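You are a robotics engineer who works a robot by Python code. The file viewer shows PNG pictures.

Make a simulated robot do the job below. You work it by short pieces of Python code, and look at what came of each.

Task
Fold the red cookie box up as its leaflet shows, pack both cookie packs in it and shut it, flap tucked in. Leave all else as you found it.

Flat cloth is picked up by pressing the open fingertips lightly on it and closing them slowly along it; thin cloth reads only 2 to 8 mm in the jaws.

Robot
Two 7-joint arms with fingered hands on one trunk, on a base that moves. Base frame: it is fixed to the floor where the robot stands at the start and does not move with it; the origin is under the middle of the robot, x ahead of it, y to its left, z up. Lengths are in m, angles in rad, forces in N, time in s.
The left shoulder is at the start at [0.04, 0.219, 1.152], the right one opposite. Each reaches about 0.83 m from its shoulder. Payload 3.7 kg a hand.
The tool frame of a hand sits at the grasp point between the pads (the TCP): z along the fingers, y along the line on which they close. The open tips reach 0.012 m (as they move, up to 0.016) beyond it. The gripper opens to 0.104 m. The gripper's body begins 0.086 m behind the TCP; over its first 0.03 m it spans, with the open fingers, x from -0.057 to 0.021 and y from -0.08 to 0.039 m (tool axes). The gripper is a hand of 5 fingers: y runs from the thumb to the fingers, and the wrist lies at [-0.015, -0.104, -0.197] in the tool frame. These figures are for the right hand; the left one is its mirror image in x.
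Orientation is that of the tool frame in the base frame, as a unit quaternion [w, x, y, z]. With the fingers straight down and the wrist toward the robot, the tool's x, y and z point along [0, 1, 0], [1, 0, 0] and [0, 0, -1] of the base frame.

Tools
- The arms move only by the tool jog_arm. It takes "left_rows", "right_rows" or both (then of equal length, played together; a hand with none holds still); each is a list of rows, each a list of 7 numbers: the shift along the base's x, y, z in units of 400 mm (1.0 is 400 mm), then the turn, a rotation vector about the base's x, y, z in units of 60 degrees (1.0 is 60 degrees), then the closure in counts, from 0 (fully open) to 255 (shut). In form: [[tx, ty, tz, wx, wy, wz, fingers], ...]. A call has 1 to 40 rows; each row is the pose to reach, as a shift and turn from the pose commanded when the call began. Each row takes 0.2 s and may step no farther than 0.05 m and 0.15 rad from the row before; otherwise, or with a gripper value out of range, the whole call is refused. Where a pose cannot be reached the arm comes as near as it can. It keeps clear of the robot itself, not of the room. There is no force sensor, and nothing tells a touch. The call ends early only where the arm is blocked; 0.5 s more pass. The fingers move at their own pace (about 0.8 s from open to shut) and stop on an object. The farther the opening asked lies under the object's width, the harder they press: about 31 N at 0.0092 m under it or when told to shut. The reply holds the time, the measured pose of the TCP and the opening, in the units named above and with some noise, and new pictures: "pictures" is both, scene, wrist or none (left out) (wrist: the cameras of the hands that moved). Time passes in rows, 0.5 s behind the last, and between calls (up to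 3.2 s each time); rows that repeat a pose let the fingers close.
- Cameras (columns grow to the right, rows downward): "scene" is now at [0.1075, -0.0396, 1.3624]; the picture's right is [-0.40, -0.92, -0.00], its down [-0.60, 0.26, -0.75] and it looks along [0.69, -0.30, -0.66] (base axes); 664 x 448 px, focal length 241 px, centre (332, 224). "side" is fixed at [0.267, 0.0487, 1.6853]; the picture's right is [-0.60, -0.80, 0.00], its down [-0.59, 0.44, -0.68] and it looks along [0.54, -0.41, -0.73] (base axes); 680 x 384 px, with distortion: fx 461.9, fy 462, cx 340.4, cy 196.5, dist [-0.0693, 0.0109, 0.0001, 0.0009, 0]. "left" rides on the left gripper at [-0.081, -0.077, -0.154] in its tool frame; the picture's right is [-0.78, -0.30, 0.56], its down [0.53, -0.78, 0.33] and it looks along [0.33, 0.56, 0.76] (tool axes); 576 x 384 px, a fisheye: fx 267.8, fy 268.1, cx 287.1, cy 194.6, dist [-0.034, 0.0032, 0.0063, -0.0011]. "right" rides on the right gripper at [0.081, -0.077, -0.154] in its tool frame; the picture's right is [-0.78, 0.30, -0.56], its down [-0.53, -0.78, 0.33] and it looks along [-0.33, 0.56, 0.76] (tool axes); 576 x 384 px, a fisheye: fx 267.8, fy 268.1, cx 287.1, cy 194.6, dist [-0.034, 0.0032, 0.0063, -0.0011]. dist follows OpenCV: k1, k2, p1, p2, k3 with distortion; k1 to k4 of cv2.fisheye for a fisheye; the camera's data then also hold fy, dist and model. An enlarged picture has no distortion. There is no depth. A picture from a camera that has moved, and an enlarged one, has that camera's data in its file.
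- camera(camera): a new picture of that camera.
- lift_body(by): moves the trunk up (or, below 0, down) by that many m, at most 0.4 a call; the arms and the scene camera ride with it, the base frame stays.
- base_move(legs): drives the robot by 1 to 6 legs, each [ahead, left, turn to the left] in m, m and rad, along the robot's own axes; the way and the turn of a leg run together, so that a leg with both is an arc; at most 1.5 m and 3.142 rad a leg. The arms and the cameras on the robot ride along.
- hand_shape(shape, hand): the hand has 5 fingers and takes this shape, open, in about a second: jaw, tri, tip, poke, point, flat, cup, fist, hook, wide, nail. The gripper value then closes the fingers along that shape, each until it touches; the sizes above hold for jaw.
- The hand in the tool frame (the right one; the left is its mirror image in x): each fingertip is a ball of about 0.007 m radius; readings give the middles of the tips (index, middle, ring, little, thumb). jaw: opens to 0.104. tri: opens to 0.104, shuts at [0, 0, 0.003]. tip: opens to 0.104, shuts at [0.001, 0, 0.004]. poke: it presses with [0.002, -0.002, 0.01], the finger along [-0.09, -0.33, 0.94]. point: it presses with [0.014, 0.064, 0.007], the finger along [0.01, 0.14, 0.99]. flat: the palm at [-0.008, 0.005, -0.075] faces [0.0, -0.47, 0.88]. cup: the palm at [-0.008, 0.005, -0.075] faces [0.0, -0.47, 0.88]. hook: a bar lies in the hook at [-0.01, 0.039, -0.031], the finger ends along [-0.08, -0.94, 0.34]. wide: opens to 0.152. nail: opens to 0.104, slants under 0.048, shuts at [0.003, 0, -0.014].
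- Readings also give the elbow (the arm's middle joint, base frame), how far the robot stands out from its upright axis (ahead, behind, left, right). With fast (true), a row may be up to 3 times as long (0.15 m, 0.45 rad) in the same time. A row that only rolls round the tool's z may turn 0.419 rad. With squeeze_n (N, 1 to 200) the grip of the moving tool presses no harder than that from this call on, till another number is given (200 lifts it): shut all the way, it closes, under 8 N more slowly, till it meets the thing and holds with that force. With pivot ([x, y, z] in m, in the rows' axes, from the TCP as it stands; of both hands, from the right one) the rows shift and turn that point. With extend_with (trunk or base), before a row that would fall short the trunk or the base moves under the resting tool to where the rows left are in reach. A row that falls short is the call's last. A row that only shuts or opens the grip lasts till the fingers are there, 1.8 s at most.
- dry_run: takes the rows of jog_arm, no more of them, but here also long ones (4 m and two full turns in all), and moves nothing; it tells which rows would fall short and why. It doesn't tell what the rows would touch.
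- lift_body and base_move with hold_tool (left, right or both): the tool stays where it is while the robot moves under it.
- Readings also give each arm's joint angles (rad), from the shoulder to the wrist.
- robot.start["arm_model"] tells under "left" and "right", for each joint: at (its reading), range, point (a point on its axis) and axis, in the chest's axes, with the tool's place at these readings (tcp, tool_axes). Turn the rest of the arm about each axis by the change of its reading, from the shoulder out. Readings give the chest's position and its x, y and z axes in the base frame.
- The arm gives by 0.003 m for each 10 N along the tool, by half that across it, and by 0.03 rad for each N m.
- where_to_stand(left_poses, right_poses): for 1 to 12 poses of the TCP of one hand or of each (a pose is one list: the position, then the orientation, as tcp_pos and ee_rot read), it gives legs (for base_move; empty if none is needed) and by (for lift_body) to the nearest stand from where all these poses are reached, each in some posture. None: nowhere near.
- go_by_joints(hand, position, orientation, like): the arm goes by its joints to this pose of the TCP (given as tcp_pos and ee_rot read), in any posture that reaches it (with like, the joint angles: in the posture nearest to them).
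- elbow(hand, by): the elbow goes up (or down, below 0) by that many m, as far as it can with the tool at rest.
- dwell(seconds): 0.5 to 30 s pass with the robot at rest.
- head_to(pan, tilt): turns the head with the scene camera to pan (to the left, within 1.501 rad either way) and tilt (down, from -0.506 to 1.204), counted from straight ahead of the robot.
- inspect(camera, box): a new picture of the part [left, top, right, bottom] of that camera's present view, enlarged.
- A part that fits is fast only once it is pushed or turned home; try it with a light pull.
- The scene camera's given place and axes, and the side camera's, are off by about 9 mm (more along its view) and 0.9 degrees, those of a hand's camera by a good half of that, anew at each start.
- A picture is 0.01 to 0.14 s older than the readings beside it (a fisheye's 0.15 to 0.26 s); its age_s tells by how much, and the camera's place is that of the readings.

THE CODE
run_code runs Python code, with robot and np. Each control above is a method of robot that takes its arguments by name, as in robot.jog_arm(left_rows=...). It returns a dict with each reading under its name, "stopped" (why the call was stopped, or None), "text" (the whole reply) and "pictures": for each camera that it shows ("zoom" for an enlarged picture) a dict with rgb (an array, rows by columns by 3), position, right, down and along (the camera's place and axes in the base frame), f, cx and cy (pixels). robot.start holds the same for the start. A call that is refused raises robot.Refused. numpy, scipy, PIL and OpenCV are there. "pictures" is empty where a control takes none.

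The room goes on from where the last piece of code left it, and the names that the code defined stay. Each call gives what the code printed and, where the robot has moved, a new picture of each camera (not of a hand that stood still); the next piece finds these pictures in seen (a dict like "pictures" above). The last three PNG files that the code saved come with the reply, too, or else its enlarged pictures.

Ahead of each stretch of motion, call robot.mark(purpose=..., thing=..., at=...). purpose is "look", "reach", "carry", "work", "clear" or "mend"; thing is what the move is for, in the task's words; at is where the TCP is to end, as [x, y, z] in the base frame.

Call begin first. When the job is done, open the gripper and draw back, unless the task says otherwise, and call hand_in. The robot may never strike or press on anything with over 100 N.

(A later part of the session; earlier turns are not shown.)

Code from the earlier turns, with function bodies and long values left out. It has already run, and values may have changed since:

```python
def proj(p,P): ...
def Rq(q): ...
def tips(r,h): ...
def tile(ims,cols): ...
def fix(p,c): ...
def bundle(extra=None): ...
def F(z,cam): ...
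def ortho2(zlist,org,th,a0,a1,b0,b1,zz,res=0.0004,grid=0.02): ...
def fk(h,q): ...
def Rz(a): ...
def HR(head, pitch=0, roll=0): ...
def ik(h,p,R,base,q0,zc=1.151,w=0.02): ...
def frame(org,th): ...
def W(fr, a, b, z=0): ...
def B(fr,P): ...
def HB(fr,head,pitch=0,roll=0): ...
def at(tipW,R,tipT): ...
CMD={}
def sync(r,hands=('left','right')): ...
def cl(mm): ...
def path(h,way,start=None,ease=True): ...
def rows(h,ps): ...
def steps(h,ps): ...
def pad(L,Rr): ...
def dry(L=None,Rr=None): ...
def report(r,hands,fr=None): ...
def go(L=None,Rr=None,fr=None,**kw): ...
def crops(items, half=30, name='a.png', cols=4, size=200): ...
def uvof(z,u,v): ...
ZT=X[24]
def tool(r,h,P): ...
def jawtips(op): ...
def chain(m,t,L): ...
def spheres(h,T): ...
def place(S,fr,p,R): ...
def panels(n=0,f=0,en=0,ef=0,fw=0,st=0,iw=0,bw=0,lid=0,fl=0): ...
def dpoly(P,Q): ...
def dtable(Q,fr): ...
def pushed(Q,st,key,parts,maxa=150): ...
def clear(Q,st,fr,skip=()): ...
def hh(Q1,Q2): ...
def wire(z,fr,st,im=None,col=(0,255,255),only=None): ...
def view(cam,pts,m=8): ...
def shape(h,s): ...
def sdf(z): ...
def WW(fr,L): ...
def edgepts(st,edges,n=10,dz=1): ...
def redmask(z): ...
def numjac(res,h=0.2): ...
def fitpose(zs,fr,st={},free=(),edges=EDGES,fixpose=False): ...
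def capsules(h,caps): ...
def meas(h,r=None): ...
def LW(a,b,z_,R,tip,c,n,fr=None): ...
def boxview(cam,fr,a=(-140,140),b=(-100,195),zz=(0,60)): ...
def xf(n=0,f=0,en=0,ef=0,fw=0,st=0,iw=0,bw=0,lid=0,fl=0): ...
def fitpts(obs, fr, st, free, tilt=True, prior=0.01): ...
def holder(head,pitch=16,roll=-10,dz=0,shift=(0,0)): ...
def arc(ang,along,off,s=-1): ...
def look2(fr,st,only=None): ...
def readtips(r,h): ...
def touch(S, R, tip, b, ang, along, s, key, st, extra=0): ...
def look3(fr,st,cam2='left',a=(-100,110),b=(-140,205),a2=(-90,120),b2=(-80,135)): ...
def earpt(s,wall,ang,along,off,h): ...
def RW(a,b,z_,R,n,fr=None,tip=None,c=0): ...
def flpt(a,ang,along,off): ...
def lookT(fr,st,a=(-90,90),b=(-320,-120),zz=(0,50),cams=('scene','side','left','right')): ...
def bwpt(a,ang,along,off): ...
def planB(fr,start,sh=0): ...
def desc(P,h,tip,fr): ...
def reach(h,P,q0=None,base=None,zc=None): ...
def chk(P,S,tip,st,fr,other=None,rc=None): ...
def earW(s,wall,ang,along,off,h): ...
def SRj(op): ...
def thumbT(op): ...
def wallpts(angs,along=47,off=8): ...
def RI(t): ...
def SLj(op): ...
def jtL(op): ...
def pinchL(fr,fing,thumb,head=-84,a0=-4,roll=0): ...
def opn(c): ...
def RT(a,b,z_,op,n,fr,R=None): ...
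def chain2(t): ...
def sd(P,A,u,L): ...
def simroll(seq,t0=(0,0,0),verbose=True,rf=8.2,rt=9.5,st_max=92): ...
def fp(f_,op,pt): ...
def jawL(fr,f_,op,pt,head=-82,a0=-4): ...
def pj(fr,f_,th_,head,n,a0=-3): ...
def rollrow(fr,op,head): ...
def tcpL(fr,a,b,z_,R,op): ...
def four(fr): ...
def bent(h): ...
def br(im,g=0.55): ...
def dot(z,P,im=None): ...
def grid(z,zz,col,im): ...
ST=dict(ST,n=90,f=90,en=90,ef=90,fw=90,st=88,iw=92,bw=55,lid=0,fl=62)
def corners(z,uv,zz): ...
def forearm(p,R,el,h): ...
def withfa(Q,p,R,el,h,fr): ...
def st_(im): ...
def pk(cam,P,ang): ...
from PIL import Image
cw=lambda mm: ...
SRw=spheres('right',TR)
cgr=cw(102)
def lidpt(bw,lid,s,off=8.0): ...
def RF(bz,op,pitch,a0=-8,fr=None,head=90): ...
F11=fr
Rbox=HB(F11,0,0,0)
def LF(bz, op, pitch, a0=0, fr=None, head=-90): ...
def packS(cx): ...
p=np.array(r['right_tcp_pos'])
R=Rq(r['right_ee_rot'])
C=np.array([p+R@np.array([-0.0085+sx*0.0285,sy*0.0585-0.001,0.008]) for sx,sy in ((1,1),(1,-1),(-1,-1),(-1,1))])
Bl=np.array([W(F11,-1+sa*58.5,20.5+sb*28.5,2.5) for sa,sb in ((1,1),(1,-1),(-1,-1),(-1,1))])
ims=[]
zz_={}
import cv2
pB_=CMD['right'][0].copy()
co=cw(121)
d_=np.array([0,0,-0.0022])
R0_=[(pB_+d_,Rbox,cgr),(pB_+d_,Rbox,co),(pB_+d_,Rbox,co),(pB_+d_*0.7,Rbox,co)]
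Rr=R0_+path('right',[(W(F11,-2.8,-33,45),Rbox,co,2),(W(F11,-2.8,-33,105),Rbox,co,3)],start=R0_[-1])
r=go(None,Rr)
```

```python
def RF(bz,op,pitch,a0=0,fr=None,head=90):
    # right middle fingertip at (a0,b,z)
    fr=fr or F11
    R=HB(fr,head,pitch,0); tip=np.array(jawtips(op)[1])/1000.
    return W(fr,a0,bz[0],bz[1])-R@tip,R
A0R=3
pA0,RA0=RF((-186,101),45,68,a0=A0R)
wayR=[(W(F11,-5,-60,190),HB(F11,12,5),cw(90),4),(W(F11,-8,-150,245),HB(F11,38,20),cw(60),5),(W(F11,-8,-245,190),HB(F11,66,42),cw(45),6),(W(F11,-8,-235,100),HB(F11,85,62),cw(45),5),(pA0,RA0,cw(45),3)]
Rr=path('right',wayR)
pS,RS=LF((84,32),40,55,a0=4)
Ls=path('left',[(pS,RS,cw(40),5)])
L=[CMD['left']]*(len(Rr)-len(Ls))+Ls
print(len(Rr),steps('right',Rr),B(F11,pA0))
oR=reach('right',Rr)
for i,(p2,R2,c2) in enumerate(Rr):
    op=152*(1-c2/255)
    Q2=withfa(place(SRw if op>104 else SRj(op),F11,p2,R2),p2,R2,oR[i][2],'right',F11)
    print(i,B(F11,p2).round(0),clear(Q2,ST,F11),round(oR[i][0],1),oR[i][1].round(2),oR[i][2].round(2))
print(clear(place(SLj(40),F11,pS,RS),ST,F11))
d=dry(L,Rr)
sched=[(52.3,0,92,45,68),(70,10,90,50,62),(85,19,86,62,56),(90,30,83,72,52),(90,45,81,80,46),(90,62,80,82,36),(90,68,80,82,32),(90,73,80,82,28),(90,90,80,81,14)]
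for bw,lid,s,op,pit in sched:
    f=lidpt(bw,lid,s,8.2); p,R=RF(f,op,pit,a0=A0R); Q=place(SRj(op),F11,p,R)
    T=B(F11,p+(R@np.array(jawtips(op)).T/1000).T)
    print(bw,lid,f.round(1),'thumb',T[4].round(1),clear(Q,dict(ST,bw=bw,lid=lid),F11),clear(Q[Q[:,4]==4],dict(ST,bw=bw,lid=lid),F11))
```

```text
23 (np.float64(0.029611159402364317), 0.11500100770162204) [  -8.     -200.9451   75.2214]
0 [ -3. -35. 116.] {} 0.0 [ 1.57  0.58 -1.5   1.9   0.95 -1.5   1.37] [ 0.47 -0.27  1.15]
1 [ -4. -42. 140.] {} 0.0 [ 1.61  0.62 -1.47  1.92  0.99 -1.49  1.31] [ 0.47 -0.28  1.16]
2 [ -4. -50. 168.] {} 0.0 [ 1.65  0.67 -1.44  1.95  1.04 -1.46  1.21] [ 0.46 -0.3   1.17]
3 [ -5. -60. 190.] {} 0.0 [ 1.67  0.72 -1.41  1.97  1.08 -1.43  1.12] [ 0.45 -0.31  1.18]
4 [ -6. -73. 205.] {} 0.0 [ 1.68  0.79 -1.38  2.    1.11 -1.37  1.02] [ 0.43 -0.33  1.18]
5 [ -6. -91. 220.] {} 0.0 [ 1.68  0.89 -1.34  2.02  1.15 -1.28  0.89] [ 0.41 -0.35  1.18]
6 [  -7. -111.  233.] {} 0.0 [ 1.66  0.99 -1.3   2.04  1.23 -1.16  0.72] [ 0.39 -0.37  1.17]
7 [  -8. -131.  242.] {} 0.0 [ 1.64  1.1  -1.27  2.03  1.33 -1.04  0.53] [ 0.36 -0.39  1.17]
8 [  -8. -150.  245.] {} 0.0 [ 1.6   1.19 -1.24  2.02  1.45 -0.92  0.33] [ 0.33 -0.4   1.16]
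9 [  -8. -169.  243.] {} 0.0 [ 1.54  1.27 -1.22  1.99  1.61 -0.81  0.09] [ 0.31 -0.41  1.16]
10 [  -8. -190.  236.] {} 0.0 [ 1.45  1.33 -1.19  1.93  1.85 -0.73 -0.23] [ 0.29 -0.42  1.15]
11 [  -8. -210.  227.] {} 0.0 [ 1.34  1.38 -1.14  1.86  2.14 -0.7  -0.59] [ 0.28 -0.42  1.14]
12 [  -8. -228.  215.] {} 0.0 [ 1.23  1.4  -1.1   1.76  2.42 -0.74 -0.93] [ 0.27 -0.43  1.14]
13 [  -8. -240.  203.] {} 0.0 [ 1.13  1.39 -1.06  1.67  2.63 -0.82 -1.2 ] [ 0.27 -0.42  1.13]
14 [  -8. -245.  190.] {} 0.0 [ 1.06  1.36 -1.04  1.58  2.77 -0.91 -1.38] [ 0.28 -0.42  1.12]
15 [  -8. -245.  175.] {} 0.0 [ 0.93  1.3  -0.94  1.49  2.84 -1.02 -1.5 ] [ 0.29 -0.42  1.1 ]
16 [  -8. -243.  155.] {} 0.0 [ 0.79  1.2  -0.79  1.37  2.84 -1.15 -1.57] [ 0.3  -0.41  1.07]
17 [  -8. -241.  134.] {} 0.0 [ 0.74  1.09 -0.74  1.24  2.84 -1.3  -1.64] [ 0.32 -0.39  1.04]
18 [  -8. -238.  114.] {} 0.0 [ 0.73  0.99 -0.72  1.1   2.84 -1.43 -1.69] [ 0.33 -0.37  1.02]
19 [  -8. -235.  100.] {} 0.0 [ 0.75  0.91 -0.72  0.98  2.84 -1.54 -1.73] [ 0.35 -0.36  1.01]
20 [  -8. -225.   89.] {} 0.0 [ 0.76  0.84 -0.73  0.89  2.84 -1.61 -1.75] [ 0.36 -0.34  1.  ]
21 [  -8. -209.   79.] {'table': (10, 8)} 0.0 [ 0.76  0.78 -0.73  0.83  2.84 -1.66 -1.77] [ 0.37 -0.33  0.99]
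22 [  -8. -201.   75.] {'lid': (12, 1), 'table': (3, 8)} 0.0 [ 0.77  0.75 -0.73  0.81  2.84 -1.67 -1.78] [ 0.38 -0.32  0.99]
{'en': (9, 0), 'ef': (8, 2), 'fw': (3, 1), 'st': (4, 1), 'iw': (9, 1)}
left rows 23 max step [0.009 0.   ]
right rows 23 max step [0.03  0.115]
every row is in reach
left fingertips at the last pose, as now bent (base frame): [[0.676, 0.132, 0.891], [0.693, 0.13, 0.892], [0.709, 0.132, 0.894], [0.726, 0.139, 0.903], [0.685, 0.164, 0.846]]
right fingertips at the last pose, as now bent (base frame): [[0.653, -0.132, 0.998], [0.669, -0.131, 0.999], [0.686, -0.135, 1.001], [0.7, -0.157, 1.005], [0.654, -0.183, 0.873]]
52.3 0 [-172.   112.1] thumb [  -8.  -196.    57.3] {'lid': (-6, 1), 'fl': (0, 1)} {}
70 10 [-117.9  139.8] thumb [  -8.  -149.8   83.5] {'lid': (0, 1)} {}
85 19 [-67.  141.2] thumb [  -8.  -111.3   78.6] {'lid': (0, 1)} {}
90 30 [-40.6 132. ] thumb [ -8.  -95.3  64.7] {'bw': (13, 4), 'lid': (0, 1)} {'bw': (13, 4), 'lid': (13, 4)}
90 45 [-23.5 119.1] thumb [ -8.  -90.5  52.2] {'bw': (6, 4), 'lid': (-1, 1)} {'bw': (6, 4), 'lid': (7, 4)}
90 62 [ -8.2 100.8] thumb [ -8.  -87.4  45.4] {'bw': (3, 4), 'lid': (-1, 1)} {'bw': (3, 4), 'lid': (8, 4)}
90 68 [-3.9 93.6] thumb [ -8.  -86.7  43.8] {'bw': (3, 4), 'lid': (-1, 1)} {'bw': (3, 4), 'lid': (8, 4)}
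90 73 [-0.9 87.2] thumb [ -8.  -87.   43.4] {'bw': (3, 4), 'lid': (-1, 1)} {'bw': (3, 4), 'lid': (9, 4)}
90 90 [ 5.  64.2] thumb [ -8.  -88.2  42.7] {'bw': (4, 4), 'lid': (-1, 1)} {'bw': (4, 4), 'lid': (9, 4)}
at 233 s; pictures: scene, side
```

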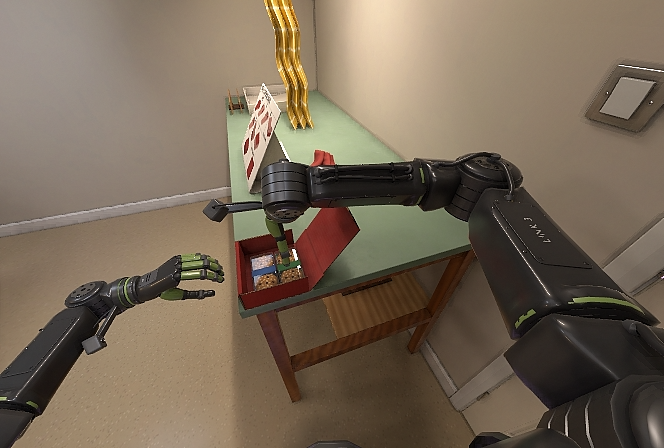

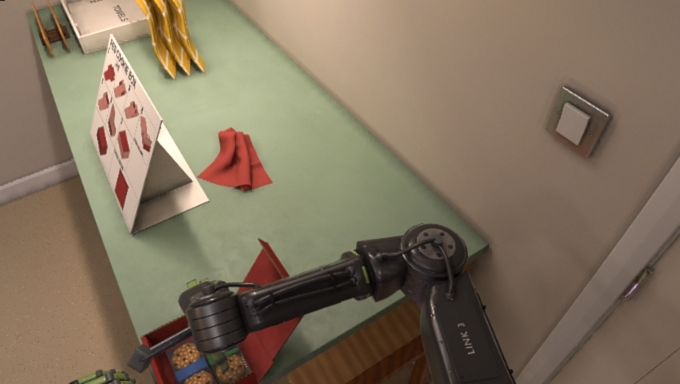

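```python
pA0,RA0=RF((-184,100),68,57,a0=A0R)
wayR=[(W(F11,-5,-60,190),HB(F11,12,5),cw(100),4),(W(F11,-8,-150,243),HB(F11,40,18),cw(72),5),(W(F11,-8,-245,185),HB(F11,68,38),cw(68),5),(W(F11,-8,-238,98),HB(F11,86,53),cw(68),4),(pA0,RA0,cw(68),3)]
Rr=path('right',wayR)
Ls=path('left',[(pS,RS,cw(40),5)])
L=[CMD['left']]*(len(Rr)-len(Ls))+Ls
sched=[(52.3,0,86,68,57),(70,10,88,68,56),(85,19,86,68,54),(90,30,83,74,51),(90,45,81,81,46),(90,62,80,81,36),(90,68,80,81,32),(90,73,80,80,28),(90,90,80,79,14)]
PS=[]
for bw,lid,s,op,pit in sched:
    f=lidpt(bw,lid,s,8.6); p,R=RF(f,op,pit,a0=A0R); PS.append((p,R,cw(op)))
allR=Rr+PS
oR=reach('right',allR)
for i,(p2,R2,c2) in enumerate(allR):
    op=152*(1-c2/255)
    st_i=ST if i<len(Rr) else dict(ST,bw=sched[i-len(Rr)][0],lid=sched[i-len(Rr)][1])
    Q2=withfa(place(SRw if op>104 else SRj(op),F11,p2,R2),p2,R2,oR[i][2],'right',F11)
    print(i,B(F11,p2).round(0),clear(Q2,st_i,F11),round(oR[i][0],1),oR[i][1].round(2),oR[i][2].round(2),'wrist z',round((p2+R2@np.array([-0.015,-0.104,-0.197]))[2]-ZT,3))
d=robot.dry_run(right_rows=rows('right',allR)); print(d['text'])
```

```text
0 [ -3. -35. 116.] {} 0.0 [ 1.57  0.58 -1.5   1.9   0.95 -1.5   1.37] [ 0.47 -0.27  1.15] wrist z 0.312
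1 [ -4. -42. 140.] {} 0.0 [ 1.61  0.62 -1.47  1.92  0.99 -1.49  1.31] [ 0.47 -0.28  1.16] wrist z 0.334
2 [ -4. -50. 169.] {} 0.0 [ 1.65  0.67 -1.44  1.95  1.04 -1.46  1.22] [ 0.46 -0.3   1.17] wrist z 0.359
3 [ -5. -60. 190.] {} 0.0 [ 1.67  0.72 -1.41  1.97  1.08 -1.43  1.12] [ 0.45 -0.31  1.18] wrist z 0.377
4 [ -6. -73. 205.] {} 0.0 [ 1.68  0.79 -1.38  1.99  1.11 -1.37  1.01] [ 0.43 -0.33  1.18] wrist z 0.388
5 [ -6. -90. 219.] {} 0.0 [ 1.68  0.88 -1.34  2.01  1.17 -1.28  0.87] [ 0.41 -0.35  1.18] wrist z 0.397
6 [  -7. -110.  231.] {} 0.0 [ 1.66  0.98 -1.3   2.02  1.25 -1.17  0.69] [ 0.39 -0.37  1.18] wrist z 0.402
7 [  -8. -130.  240.] {} 0.0 [ 1.64  1.08 -1.27  2.01  1.37 -1.06  0.48] [ 0.36 -0.39  1.17] wrist z 0.403
8 [  -8. -150.  243.] {} 0.0 [ 1.59  1.17 -1.23  1.98  1.51 -0.96  0.26] [ 0.34 -0.4   1.16] wrist z 0.398
9 [  -8. -172.  239.] {} 0.0 [ 1.52  1.25 -1.2   1.94  1.69 -0.86 -0.02] [ 0.32 -0.41  1.15] wrist z 0.385
10 [  -8. -197.  230.] {} 0.0 [ 1.42  1.32 -1.15  1.87  1.96 -0.79 -0.38] [ 0.29 -0.42  1.15] wrist z 0.363
11 [  -8. -220.  216.] {} 0.0 [ 1.29  1.36 -1.1   1.77  2.26 -0.8  -0.76] [ 0.28 -0.42  1.14] wrist z 0.336
12 [  -8. -238.  201.] {} 0.0 [ 1.17  1.36 -1.05  1.65  2.5  -0.87 -1.08] [ 0.28 -0.42  1.13] wrist z 0.306
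13 [  -8. -245.  185.] {} 0.0 [ 1.08  1.33 -1.02  1.55  2.66 -0.97 -1.3 ] [ 0.29 -0.42  1.12] wrist z 0.276
14 [  -8. -244.  165.] {} 0.0 [ 1.01  1.26 -1.01  1.44  2.76 -1.09 -1.46] [ 0.3  -0.41  1.1 ] wrist z 0.242
15 [  -8. -243.  141.] {'lid': (14, 0), 'fl': (14, 0)} 0.0 [ 0.96  1.18 -0.99  1.3   2.83 -1.23 -1.59] [ 0.32 -0.4   1.08] wrist z 0.201
16 [  -8. -241.  116.] {'lid': (12, 0), 'fl': (12, 0)} 0.0 [ 0.91  1.08 -0.96  1.15  2.84 -1.37 -1.67] [ 0.34 -0.39  1.06] wrist z 0.162
17 [  -8. -238.   98.] {'lid': (13, 1), 'fl': (13, 1)} 0.0 [ 0.89  1.   -0.95  1.03  2.84 -1.48 -1.73] [ 0.35 -0.37  1.04] wrist z 0.133
18 [  -8. -229.   84.] {'lid': (15, 1)} 0.0 [ 0.88  0.94 -0.95  0.96  2.84 -1.54 -1.76] [ 0.36 -0.36  1.03] wrist z 0.112
19 [  -8. -216.   73.] {'lid': (12, 1)} 0.0 [ 0.87  0.89 -0.95  0.91  2.84 -1.57 -1.79] [ 0.37 -0.35  1.02] wrist z 0.095
20 [  -8. -210.   68.] {'lid': (10, 1), 'fl': (15, 1)} 0.0 [ 0.87  0.87 -0.95  0.9   2.84 -1.57 -1.8 ] [ 0.37 -0.35  1.02] wrist z 0.088
21 [  -8. -194.   75.] {'lid': (-7, 1), 'fl': (2, 1)} 0.0 [ 0.86  0.87 -0.94  0.97  2.84 -1.51 -1.78] [ 0.37 -0.35  1.02] wrist z 0.095
22 [  -8. -144.  106.] {'lid': (1, 1)} 0.0 [ 0.89  0.89 -0.95  1.18  2.82 -1.32 -1.69] [ 0.37 -0.35  1.03] wrist z 0.13
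23 [ -8. -95. 111.] {'lid': (0, 1)} 0.0 [ 0.91  0.85 -0.98  1.29  2.77 -1.17 -1.64] [ 0.38 -0.34  1.03] wrist z 0.142
24 [ -8. -72. 101.] {'lid': (0, 1)} 0.0 [ 0.94  0.82 -1.02  1.32  2.71 -1.1  -1.61] [ 0.39 -0.34  1.03] wrist z 0.144
25 [ -8. -60.  88.] {'bw': (7, 4), 'lid': (0, 1)} 0.0 [ 0.98  0.81 -1.07  1.35  2.64 -1.05 -1.55] [ 0.39 -0.34  1.03] wrist z 0.15
26 [ -8. -49.  77.] {'bw': (3, 4), 'lid': (0, 1)} 0.0 [ 1.08  0.81 -1.18  1.4   2.48 -0.98 -1.41] [ 0.41 -0.33  1.05] wrist z 0.175
27 [ -8. -47.  72.] {'bw': (2, 4), 'lid': (0, 1)} 0.0 [ 1.13  0.81 -1.23  1.42  2.41 -0.97 -1.34] [ 0.41 -0.33  1.06] wrist z 0.184
28 [ -8. -44.  69.] {'bw': (1, 4), 'lid': (0, 1)} 0.0 [ 1.18  0.8  -1.27  1.44  2.35 -0.96 -1.27] [ 0.42 -0.33  1.07] wrist z 0.194
29 [ -8. -41.  57.] {'bw': (2, 4), 'lid': (0, 1)} 0.0 [ 1.33  0.75 -1.42  1.47  2.13 -0.97 -1.04] [ 0.44 -0.32  1.1 ] wrist z 0.223
every row is in reach
right fingertips at the last pose, as now bent (base frame): [[0.669, 0.069, 0.937], [0.685, 0.07, 0.935], [0.702, 0.068, 0.938], [0.717, 0.058, 0.957], [0.663, -0.062, 0.904]]
at 233 s; pictures: scene, side
```

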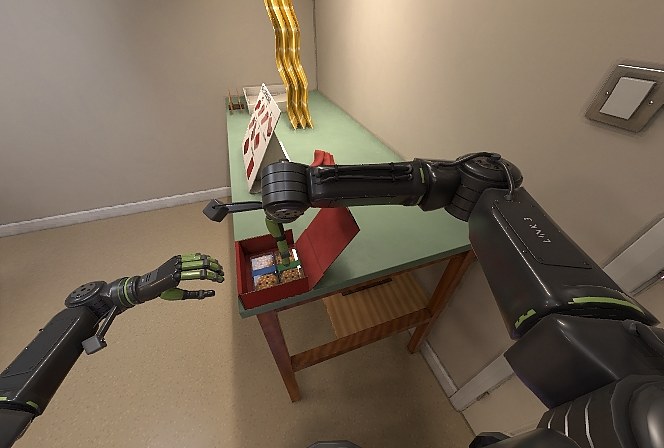

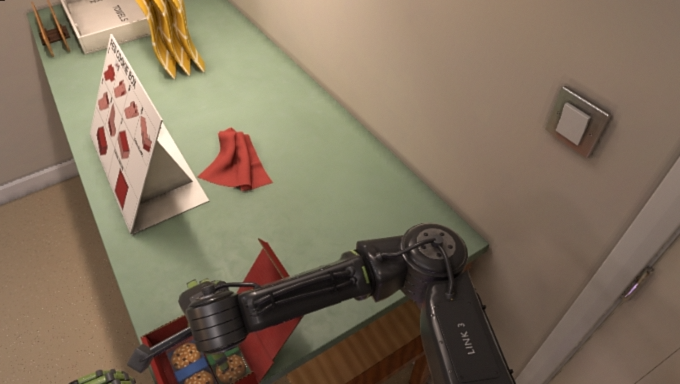

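```python
wayR=[(W(F11,-5,-60,190),HB(F11,12,5),cw(100),4),(W(F11,-8,-152,245),HB(F11,40,18),cw(72),5),(W(F11,-8,-254,185),HB(F11,68,38),cw(68),5),(W(F11,-8,-246,98),HB(F11,86,53),cw(68),4),(pA0,RA0,cw(68),3)]
Rr=path('right',wayR)
pS,RS=LF((82.5,32),40,55,a0=4)
Ls=path('left',[(pS,RS,cw(40),5)])
L=[CMD['left']]*(len(Rr)-len(Ls))+Ls
print(steps('right',Rr))
robot.mark(purpose='reach',thing='back wall and lid of the red cookie box',at=[float(v) for v in pA0])
r=go(L,Rr)
print(r['right_fingertips'],B(F11,tips(r,'right')).round(1))
print(r['left_fingertips'],B(F11,tips(r,'left')).round(1))
zs=lookT(F11,ST,a=(-95,95),b=(-230,110),zz=(0,130),cams=('scene','side','left','right'))
```

```text
(np.float64(0.029610158177241733), 0.12631749488049968)
["left joints allow a turn about the tool's z of: [0.524, -1.92]", "right joints allow a turn about the tool's z of: [1.396, -0.524]"]
left tcp [0.6829 0.1479 0.8697] err mm [ 0.4 -0.1 -2.2] rot err deg [ 0.3 -0.2 -0.3] w 0.0407 q [ 0.85  0.39 -0.84  0.83  2.46 -1.4  -1.77] elb [0.44 0.43 0.97]
right tcp [ 0.6561 -0.1649  0.9282] err mm [-0.7 -2.7  0.7] rot err deg [ 0.2  0.  -0.1] w 0.0687 q [ 0.75  0.83 -0.68  0.94  2.67 -1.59 -1.71] elb [ 0.37 -0.34  1.  ]
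[[0.0055, 0.0403, 0.0047], [-0.0112, 0.0422, 0.0037], [-0.0275, 0.0421, 0.0003], [-0.0419, 0.0446, -0.0127], [0.0005, -0.0414, 0.0029]] [[ -13.9 -186.8   99.9]
 [   2.8 -186.6  102. ]
 [  19.1 -189.5  103.8]
 [  33.5 -199.1  112.9]
 [  -9.  -232.6   32.2]]
[[-0.0062, 0.0273, 0.0039], [0.0111, 0.0278, 0.0042], [0.0273, 0.0283, -0.0006], [0.0438, 0.0306, -0.012], [0.0, -0.029, 0.0038]] [[-13.   82.5  30.1]
 [  4.3  81.8  30.4]
 [ 20.5  85.4  33.6]
 [ 37.1  93.3  42.1]
 [ -6.5 115.  -15.8]]
at 239 s; pictures: scene, right, left, side, a.png, b.png
```

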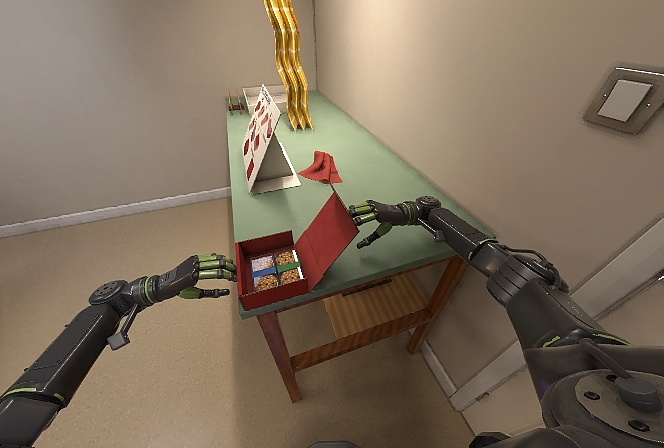

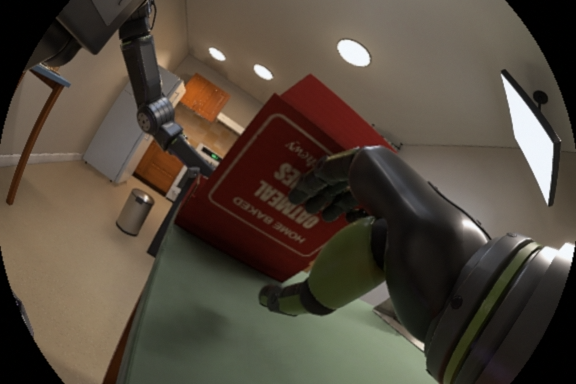

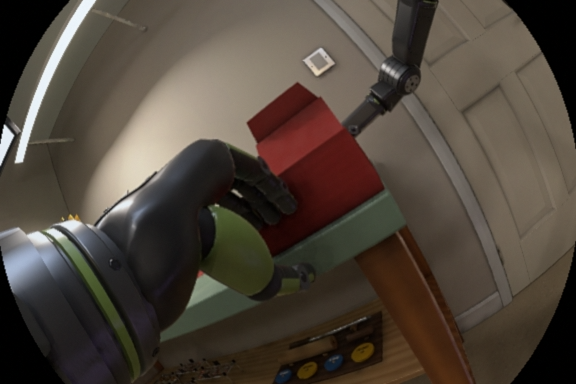

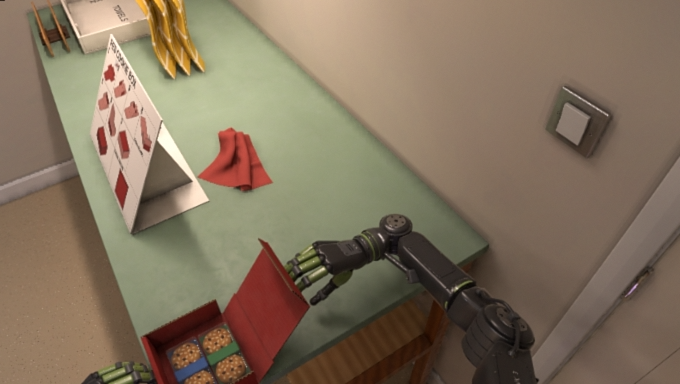

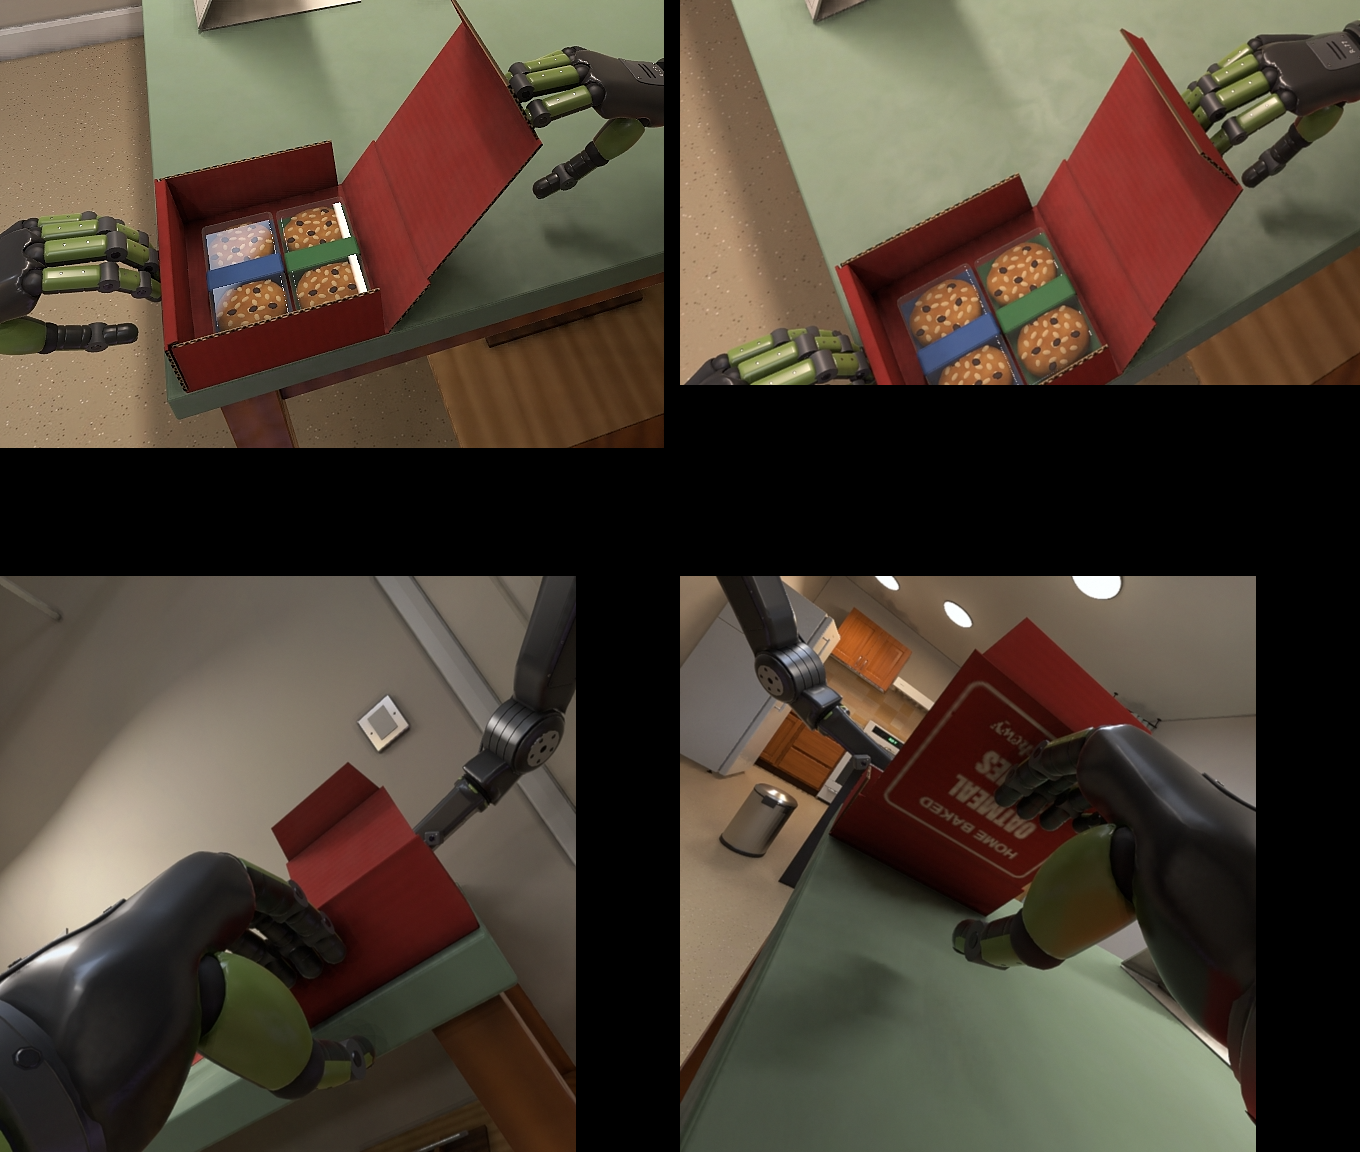

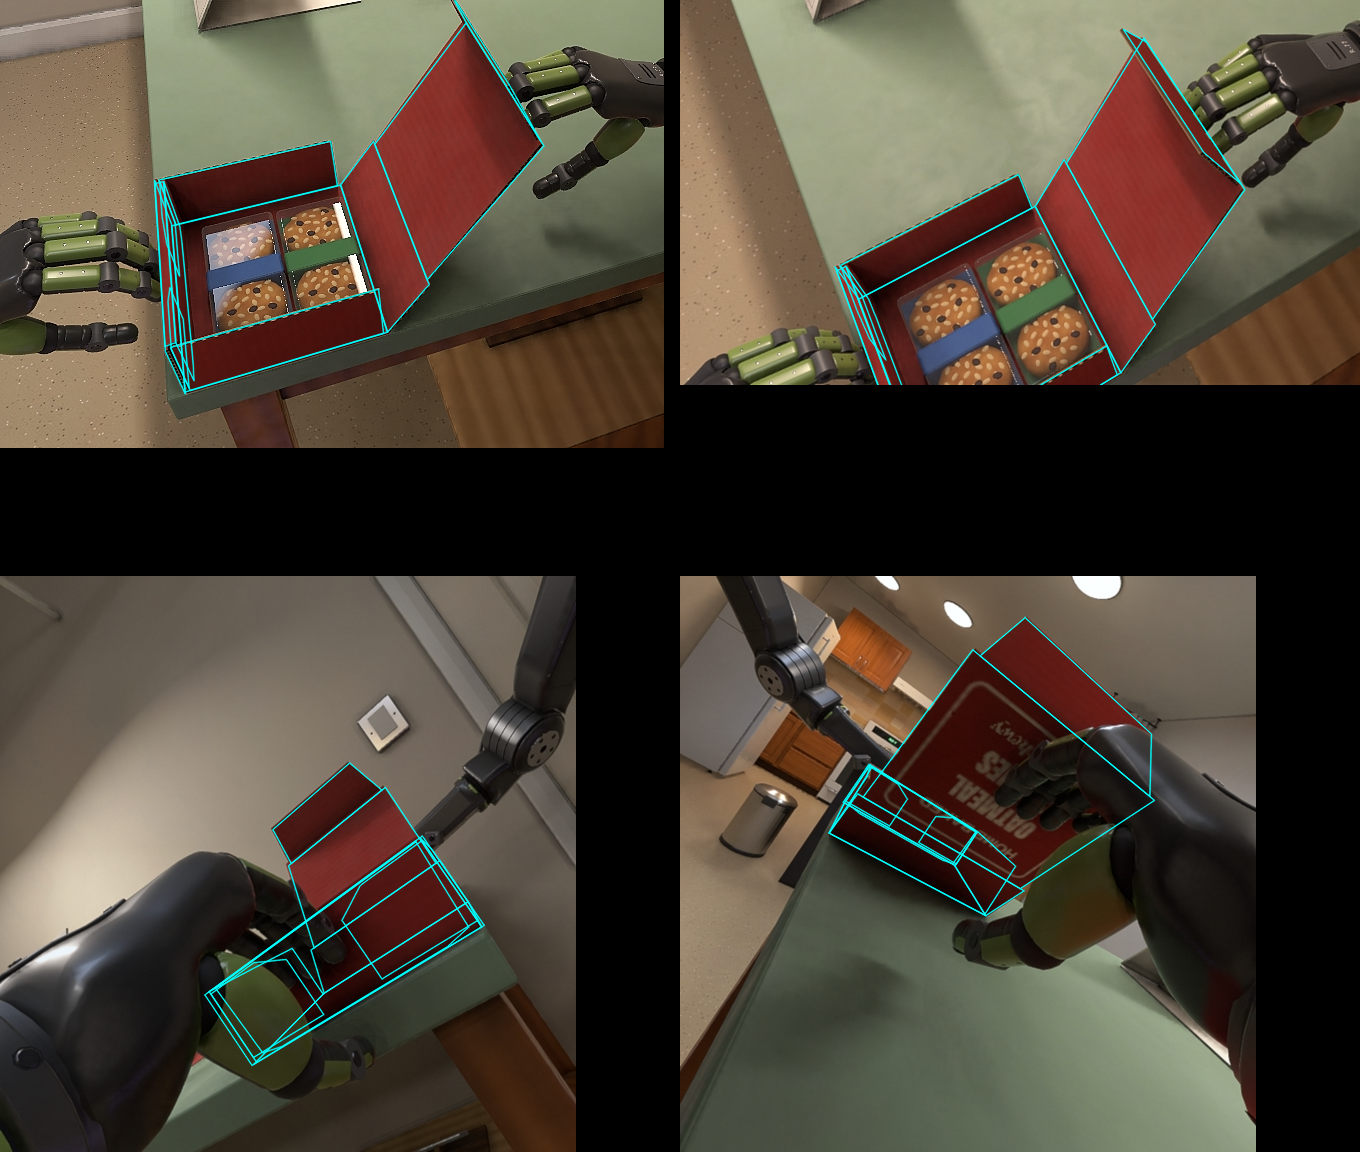

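```python
def RS_(bw,lid,s,op,pit,n,off=8.6,fr=None):
    p,R=RF(lidpt(bw,lid,s,off),op,pit,a0=A0R,fr=fr); return (p,R,cw(op),n)
way=[RS_(56,2,87,68,57,2,off=12),RS_(70,10,89,68,56,3),RS_(82,17,87,68,54.5,3),RS_(89,25,84,71,52,3)]
Rr=path('right',way)
print(steps('right',Rr))
robot.mark(purpose='work',thing='back wall of the red cookie box',at=[float(v) for v in Rr[-1][0]])
r=go(None,Rr)
print(r['right_fingertips'],B(F11,tips(r,'right')).round(1))
ST.update(bw=89,lid=25)
zs=lookT(F11,ST,a=(-95,95),b=(-130,110),zz=(0,170),cams=('scene','side','left','right'))
```

```text
(np.float64(0.018306124618163323), 0.018584524442532332)
["right joints allow a turn about the tool's z of: [1.047, -1.92]"]
right tcp [ 0.667  -0.0328  0.9666] err mm [-0.2 -0.9  1.7] rot err deg [ 0.4  0.  -0.3] w 0.0707 q [ 0.7   0.7  -0.55  1.35  2.37 -1.24 -1.4 ] elb [ 0.37 -0.31  0.97]
[[0.0056, 0.0437, 0.004], [-0.0112, 0.0422, 0.0037], [-0.0282, 0.043, 0.0], [-0.0419, 0.0446, -0.0127], [-0.0003, -0.0426, 0.0031]] [[ -13.5  -50.2  139.2]
 [   3.3  -51.4  138.2]
 [  20.3  -53.9  141. ]
 [  33.9  -63.1  150. ]
 [  -7.9 -103.5   71.3]]
at 241 s; pictures: scene, right, side, a.png, b.png
```

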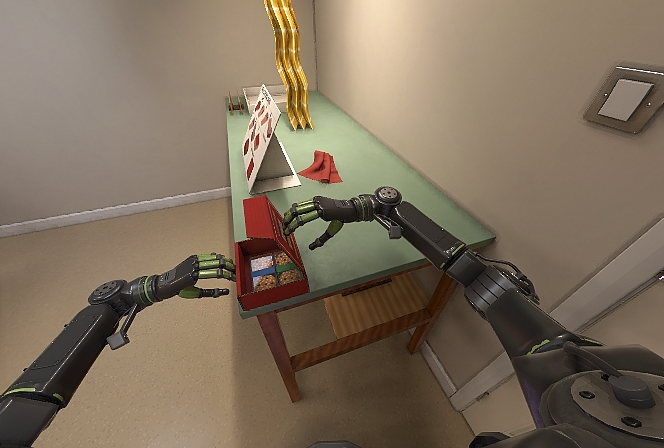

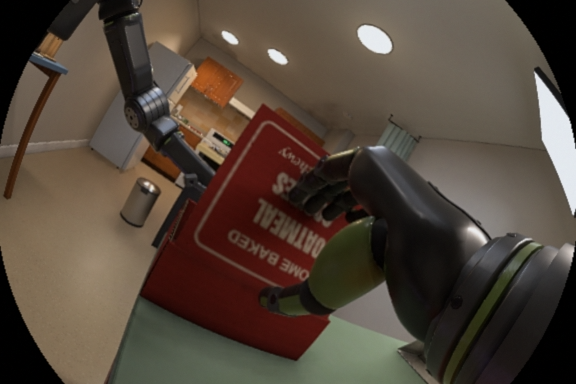

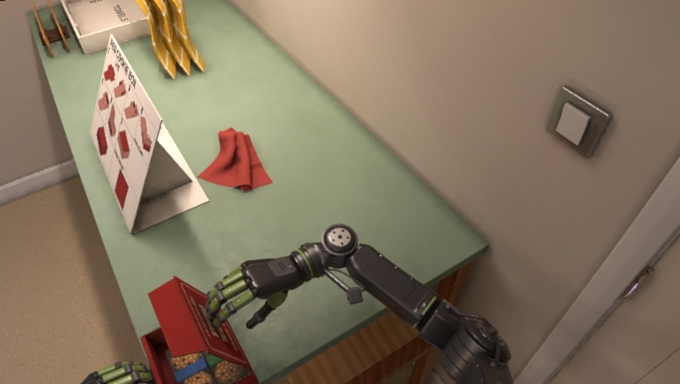

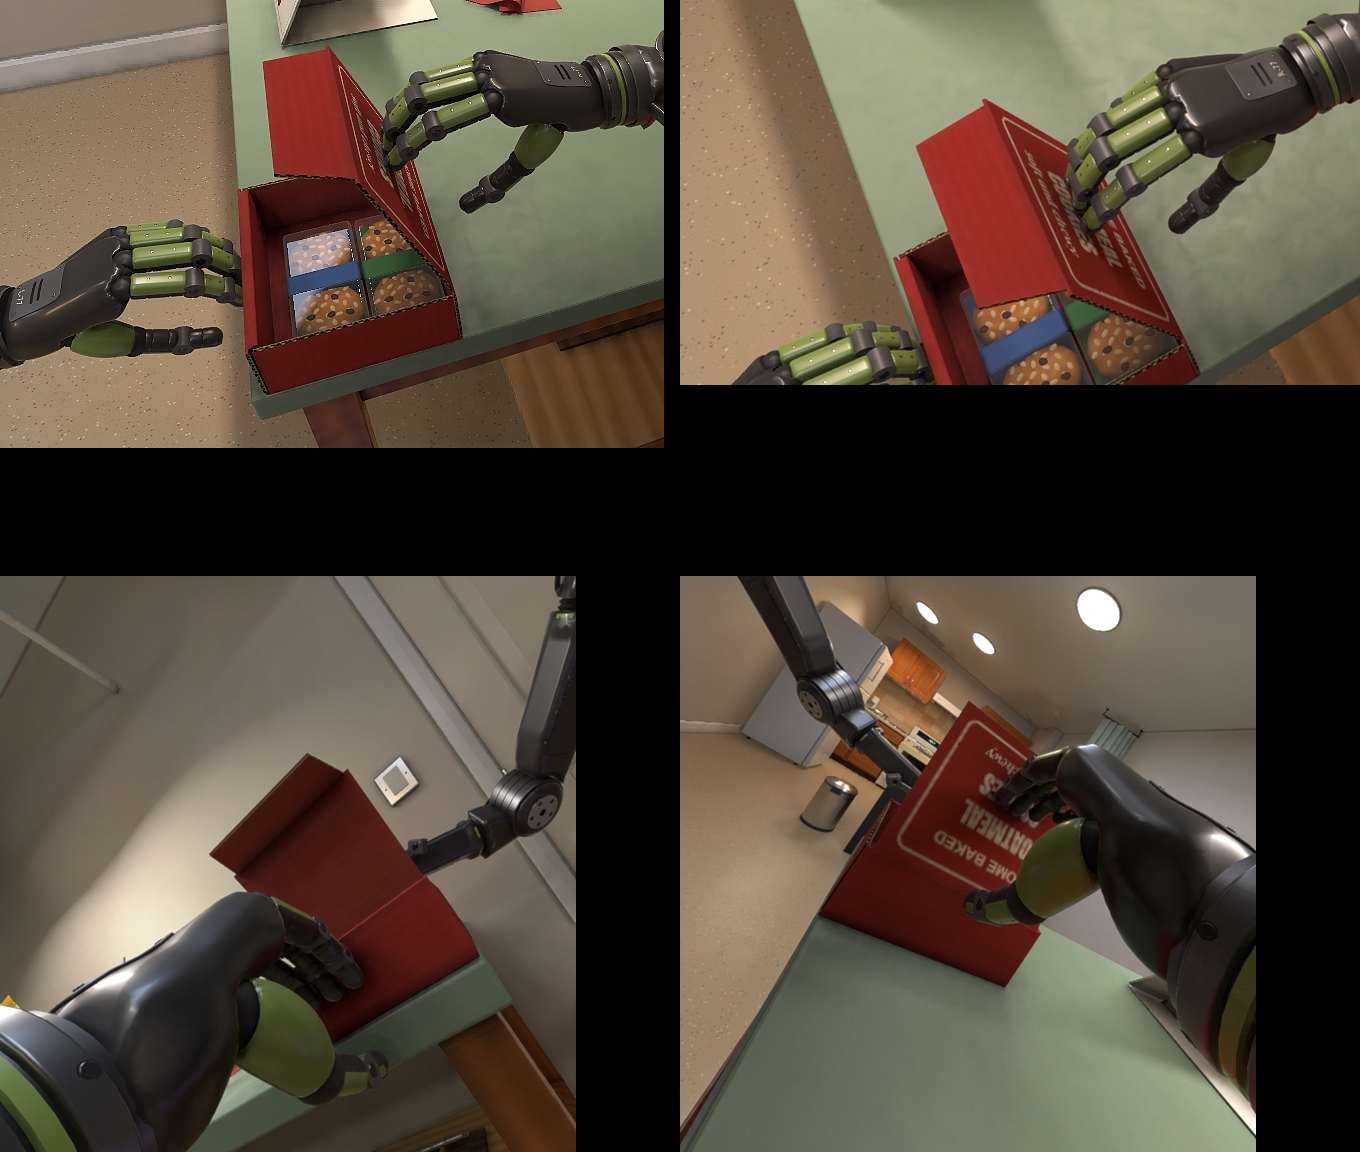

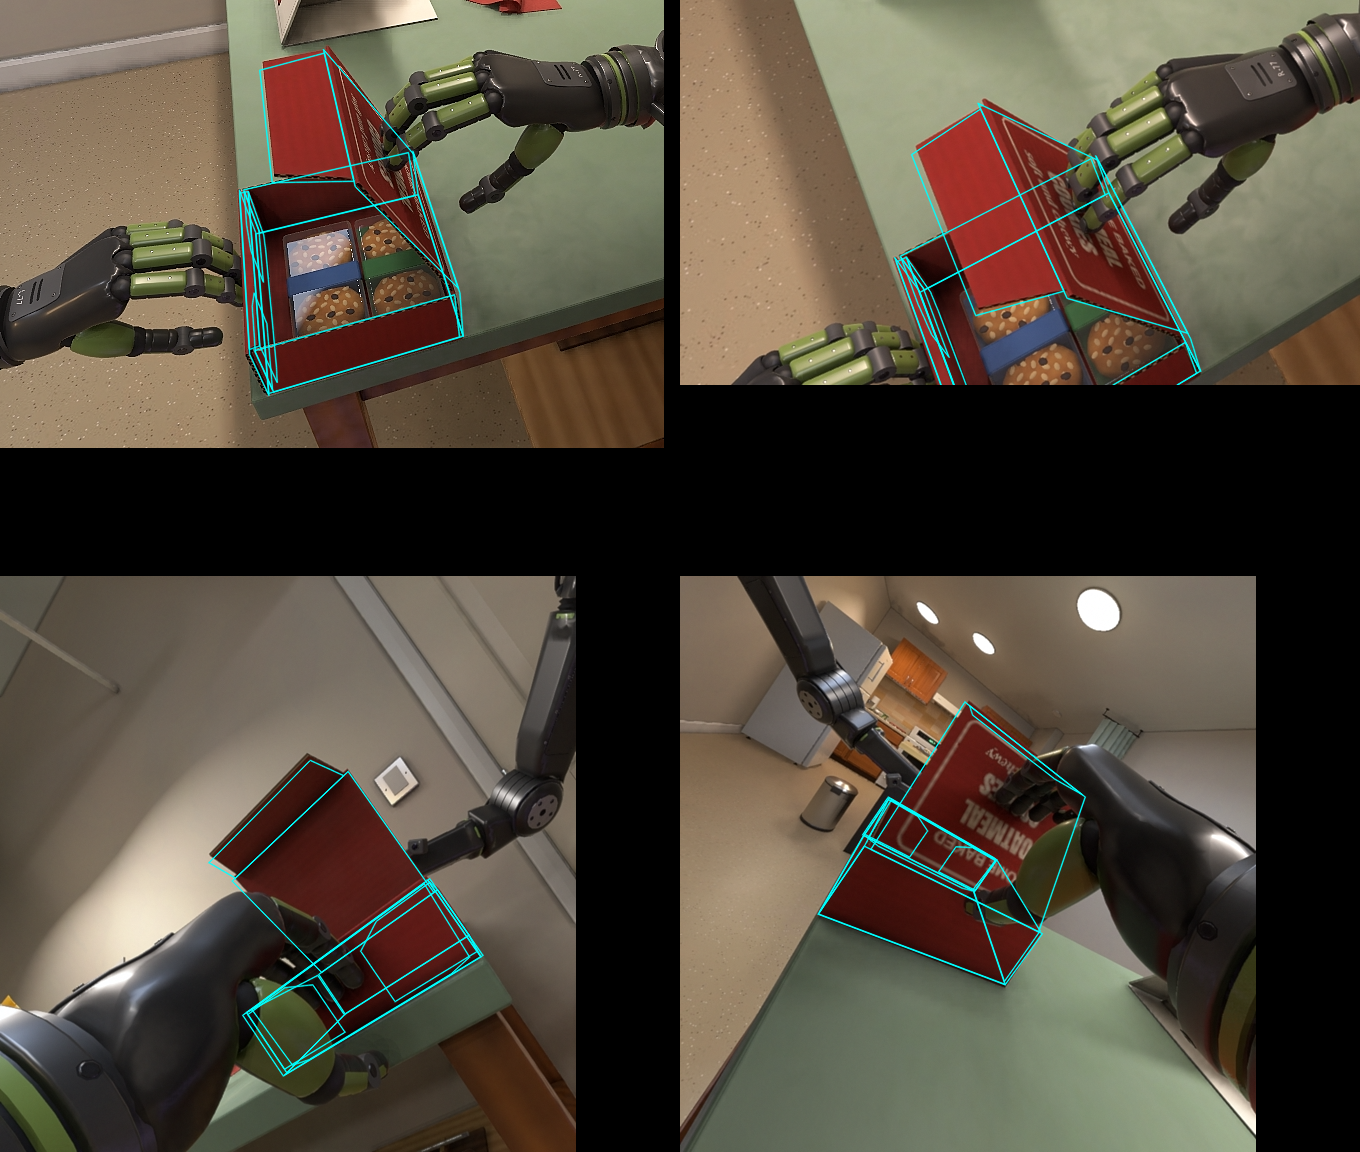

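```python
way=[RS_(90,34,83,76,50,2),RS_(90,48,81,81,44,3),RS_(90,62,80,81,36,3)]
Rr=path('right',way)
print(steps('right',Rr))
robot.mark(purpose='work',thing='lid of the red cookie box',at=[float(v) for v in Rr[-1][0]])
r=go(None,Rr)
print(r['right_fingertips'],B(F11,tips(r,'right')).round(1))
ST.update(bw=90,lid=62,fl=58)
zs=lookT(F11,ST,a=(-95,95),b=(-110,110),zz=(0,130),cams=('scene','side','left','right'))
```

```text
(np.float64(0.008186087914664795), 0.05836233265928117)
["right joints allow a turn about the tool's z of: [0.698, -2.094]"]
right tcp [ 0.6684 -0.003   0.938 ] err mm [-1.1 -0.8  1.8] rot err deg [ 0.7 -0.  -0.3] w 0.0831 q [ 0.81  0.7  -0.71  1.44  2.12 -1.15 -1.22] elb [ 0.4  -0.31  0.99]
[[0.0065, 0.0469, 0.005], [-0.0115, 0.049, 0.004], [-0.0281, 0.0481, 0.0005], [-0.0427, 0.0485, -0.0152], [0.0004, -0.0493, 0.0032]] [[-15.4  -9.6 102.4]
 [  2.6  -8.6 104.4]
 [ 19.2 -11.4 106.7]
 [ 33.8 -20.6 119.5]
 [ -9.6 -87.8  46.4]]
at 243 s; pictures: scene, right, side, a.png, b.png
```

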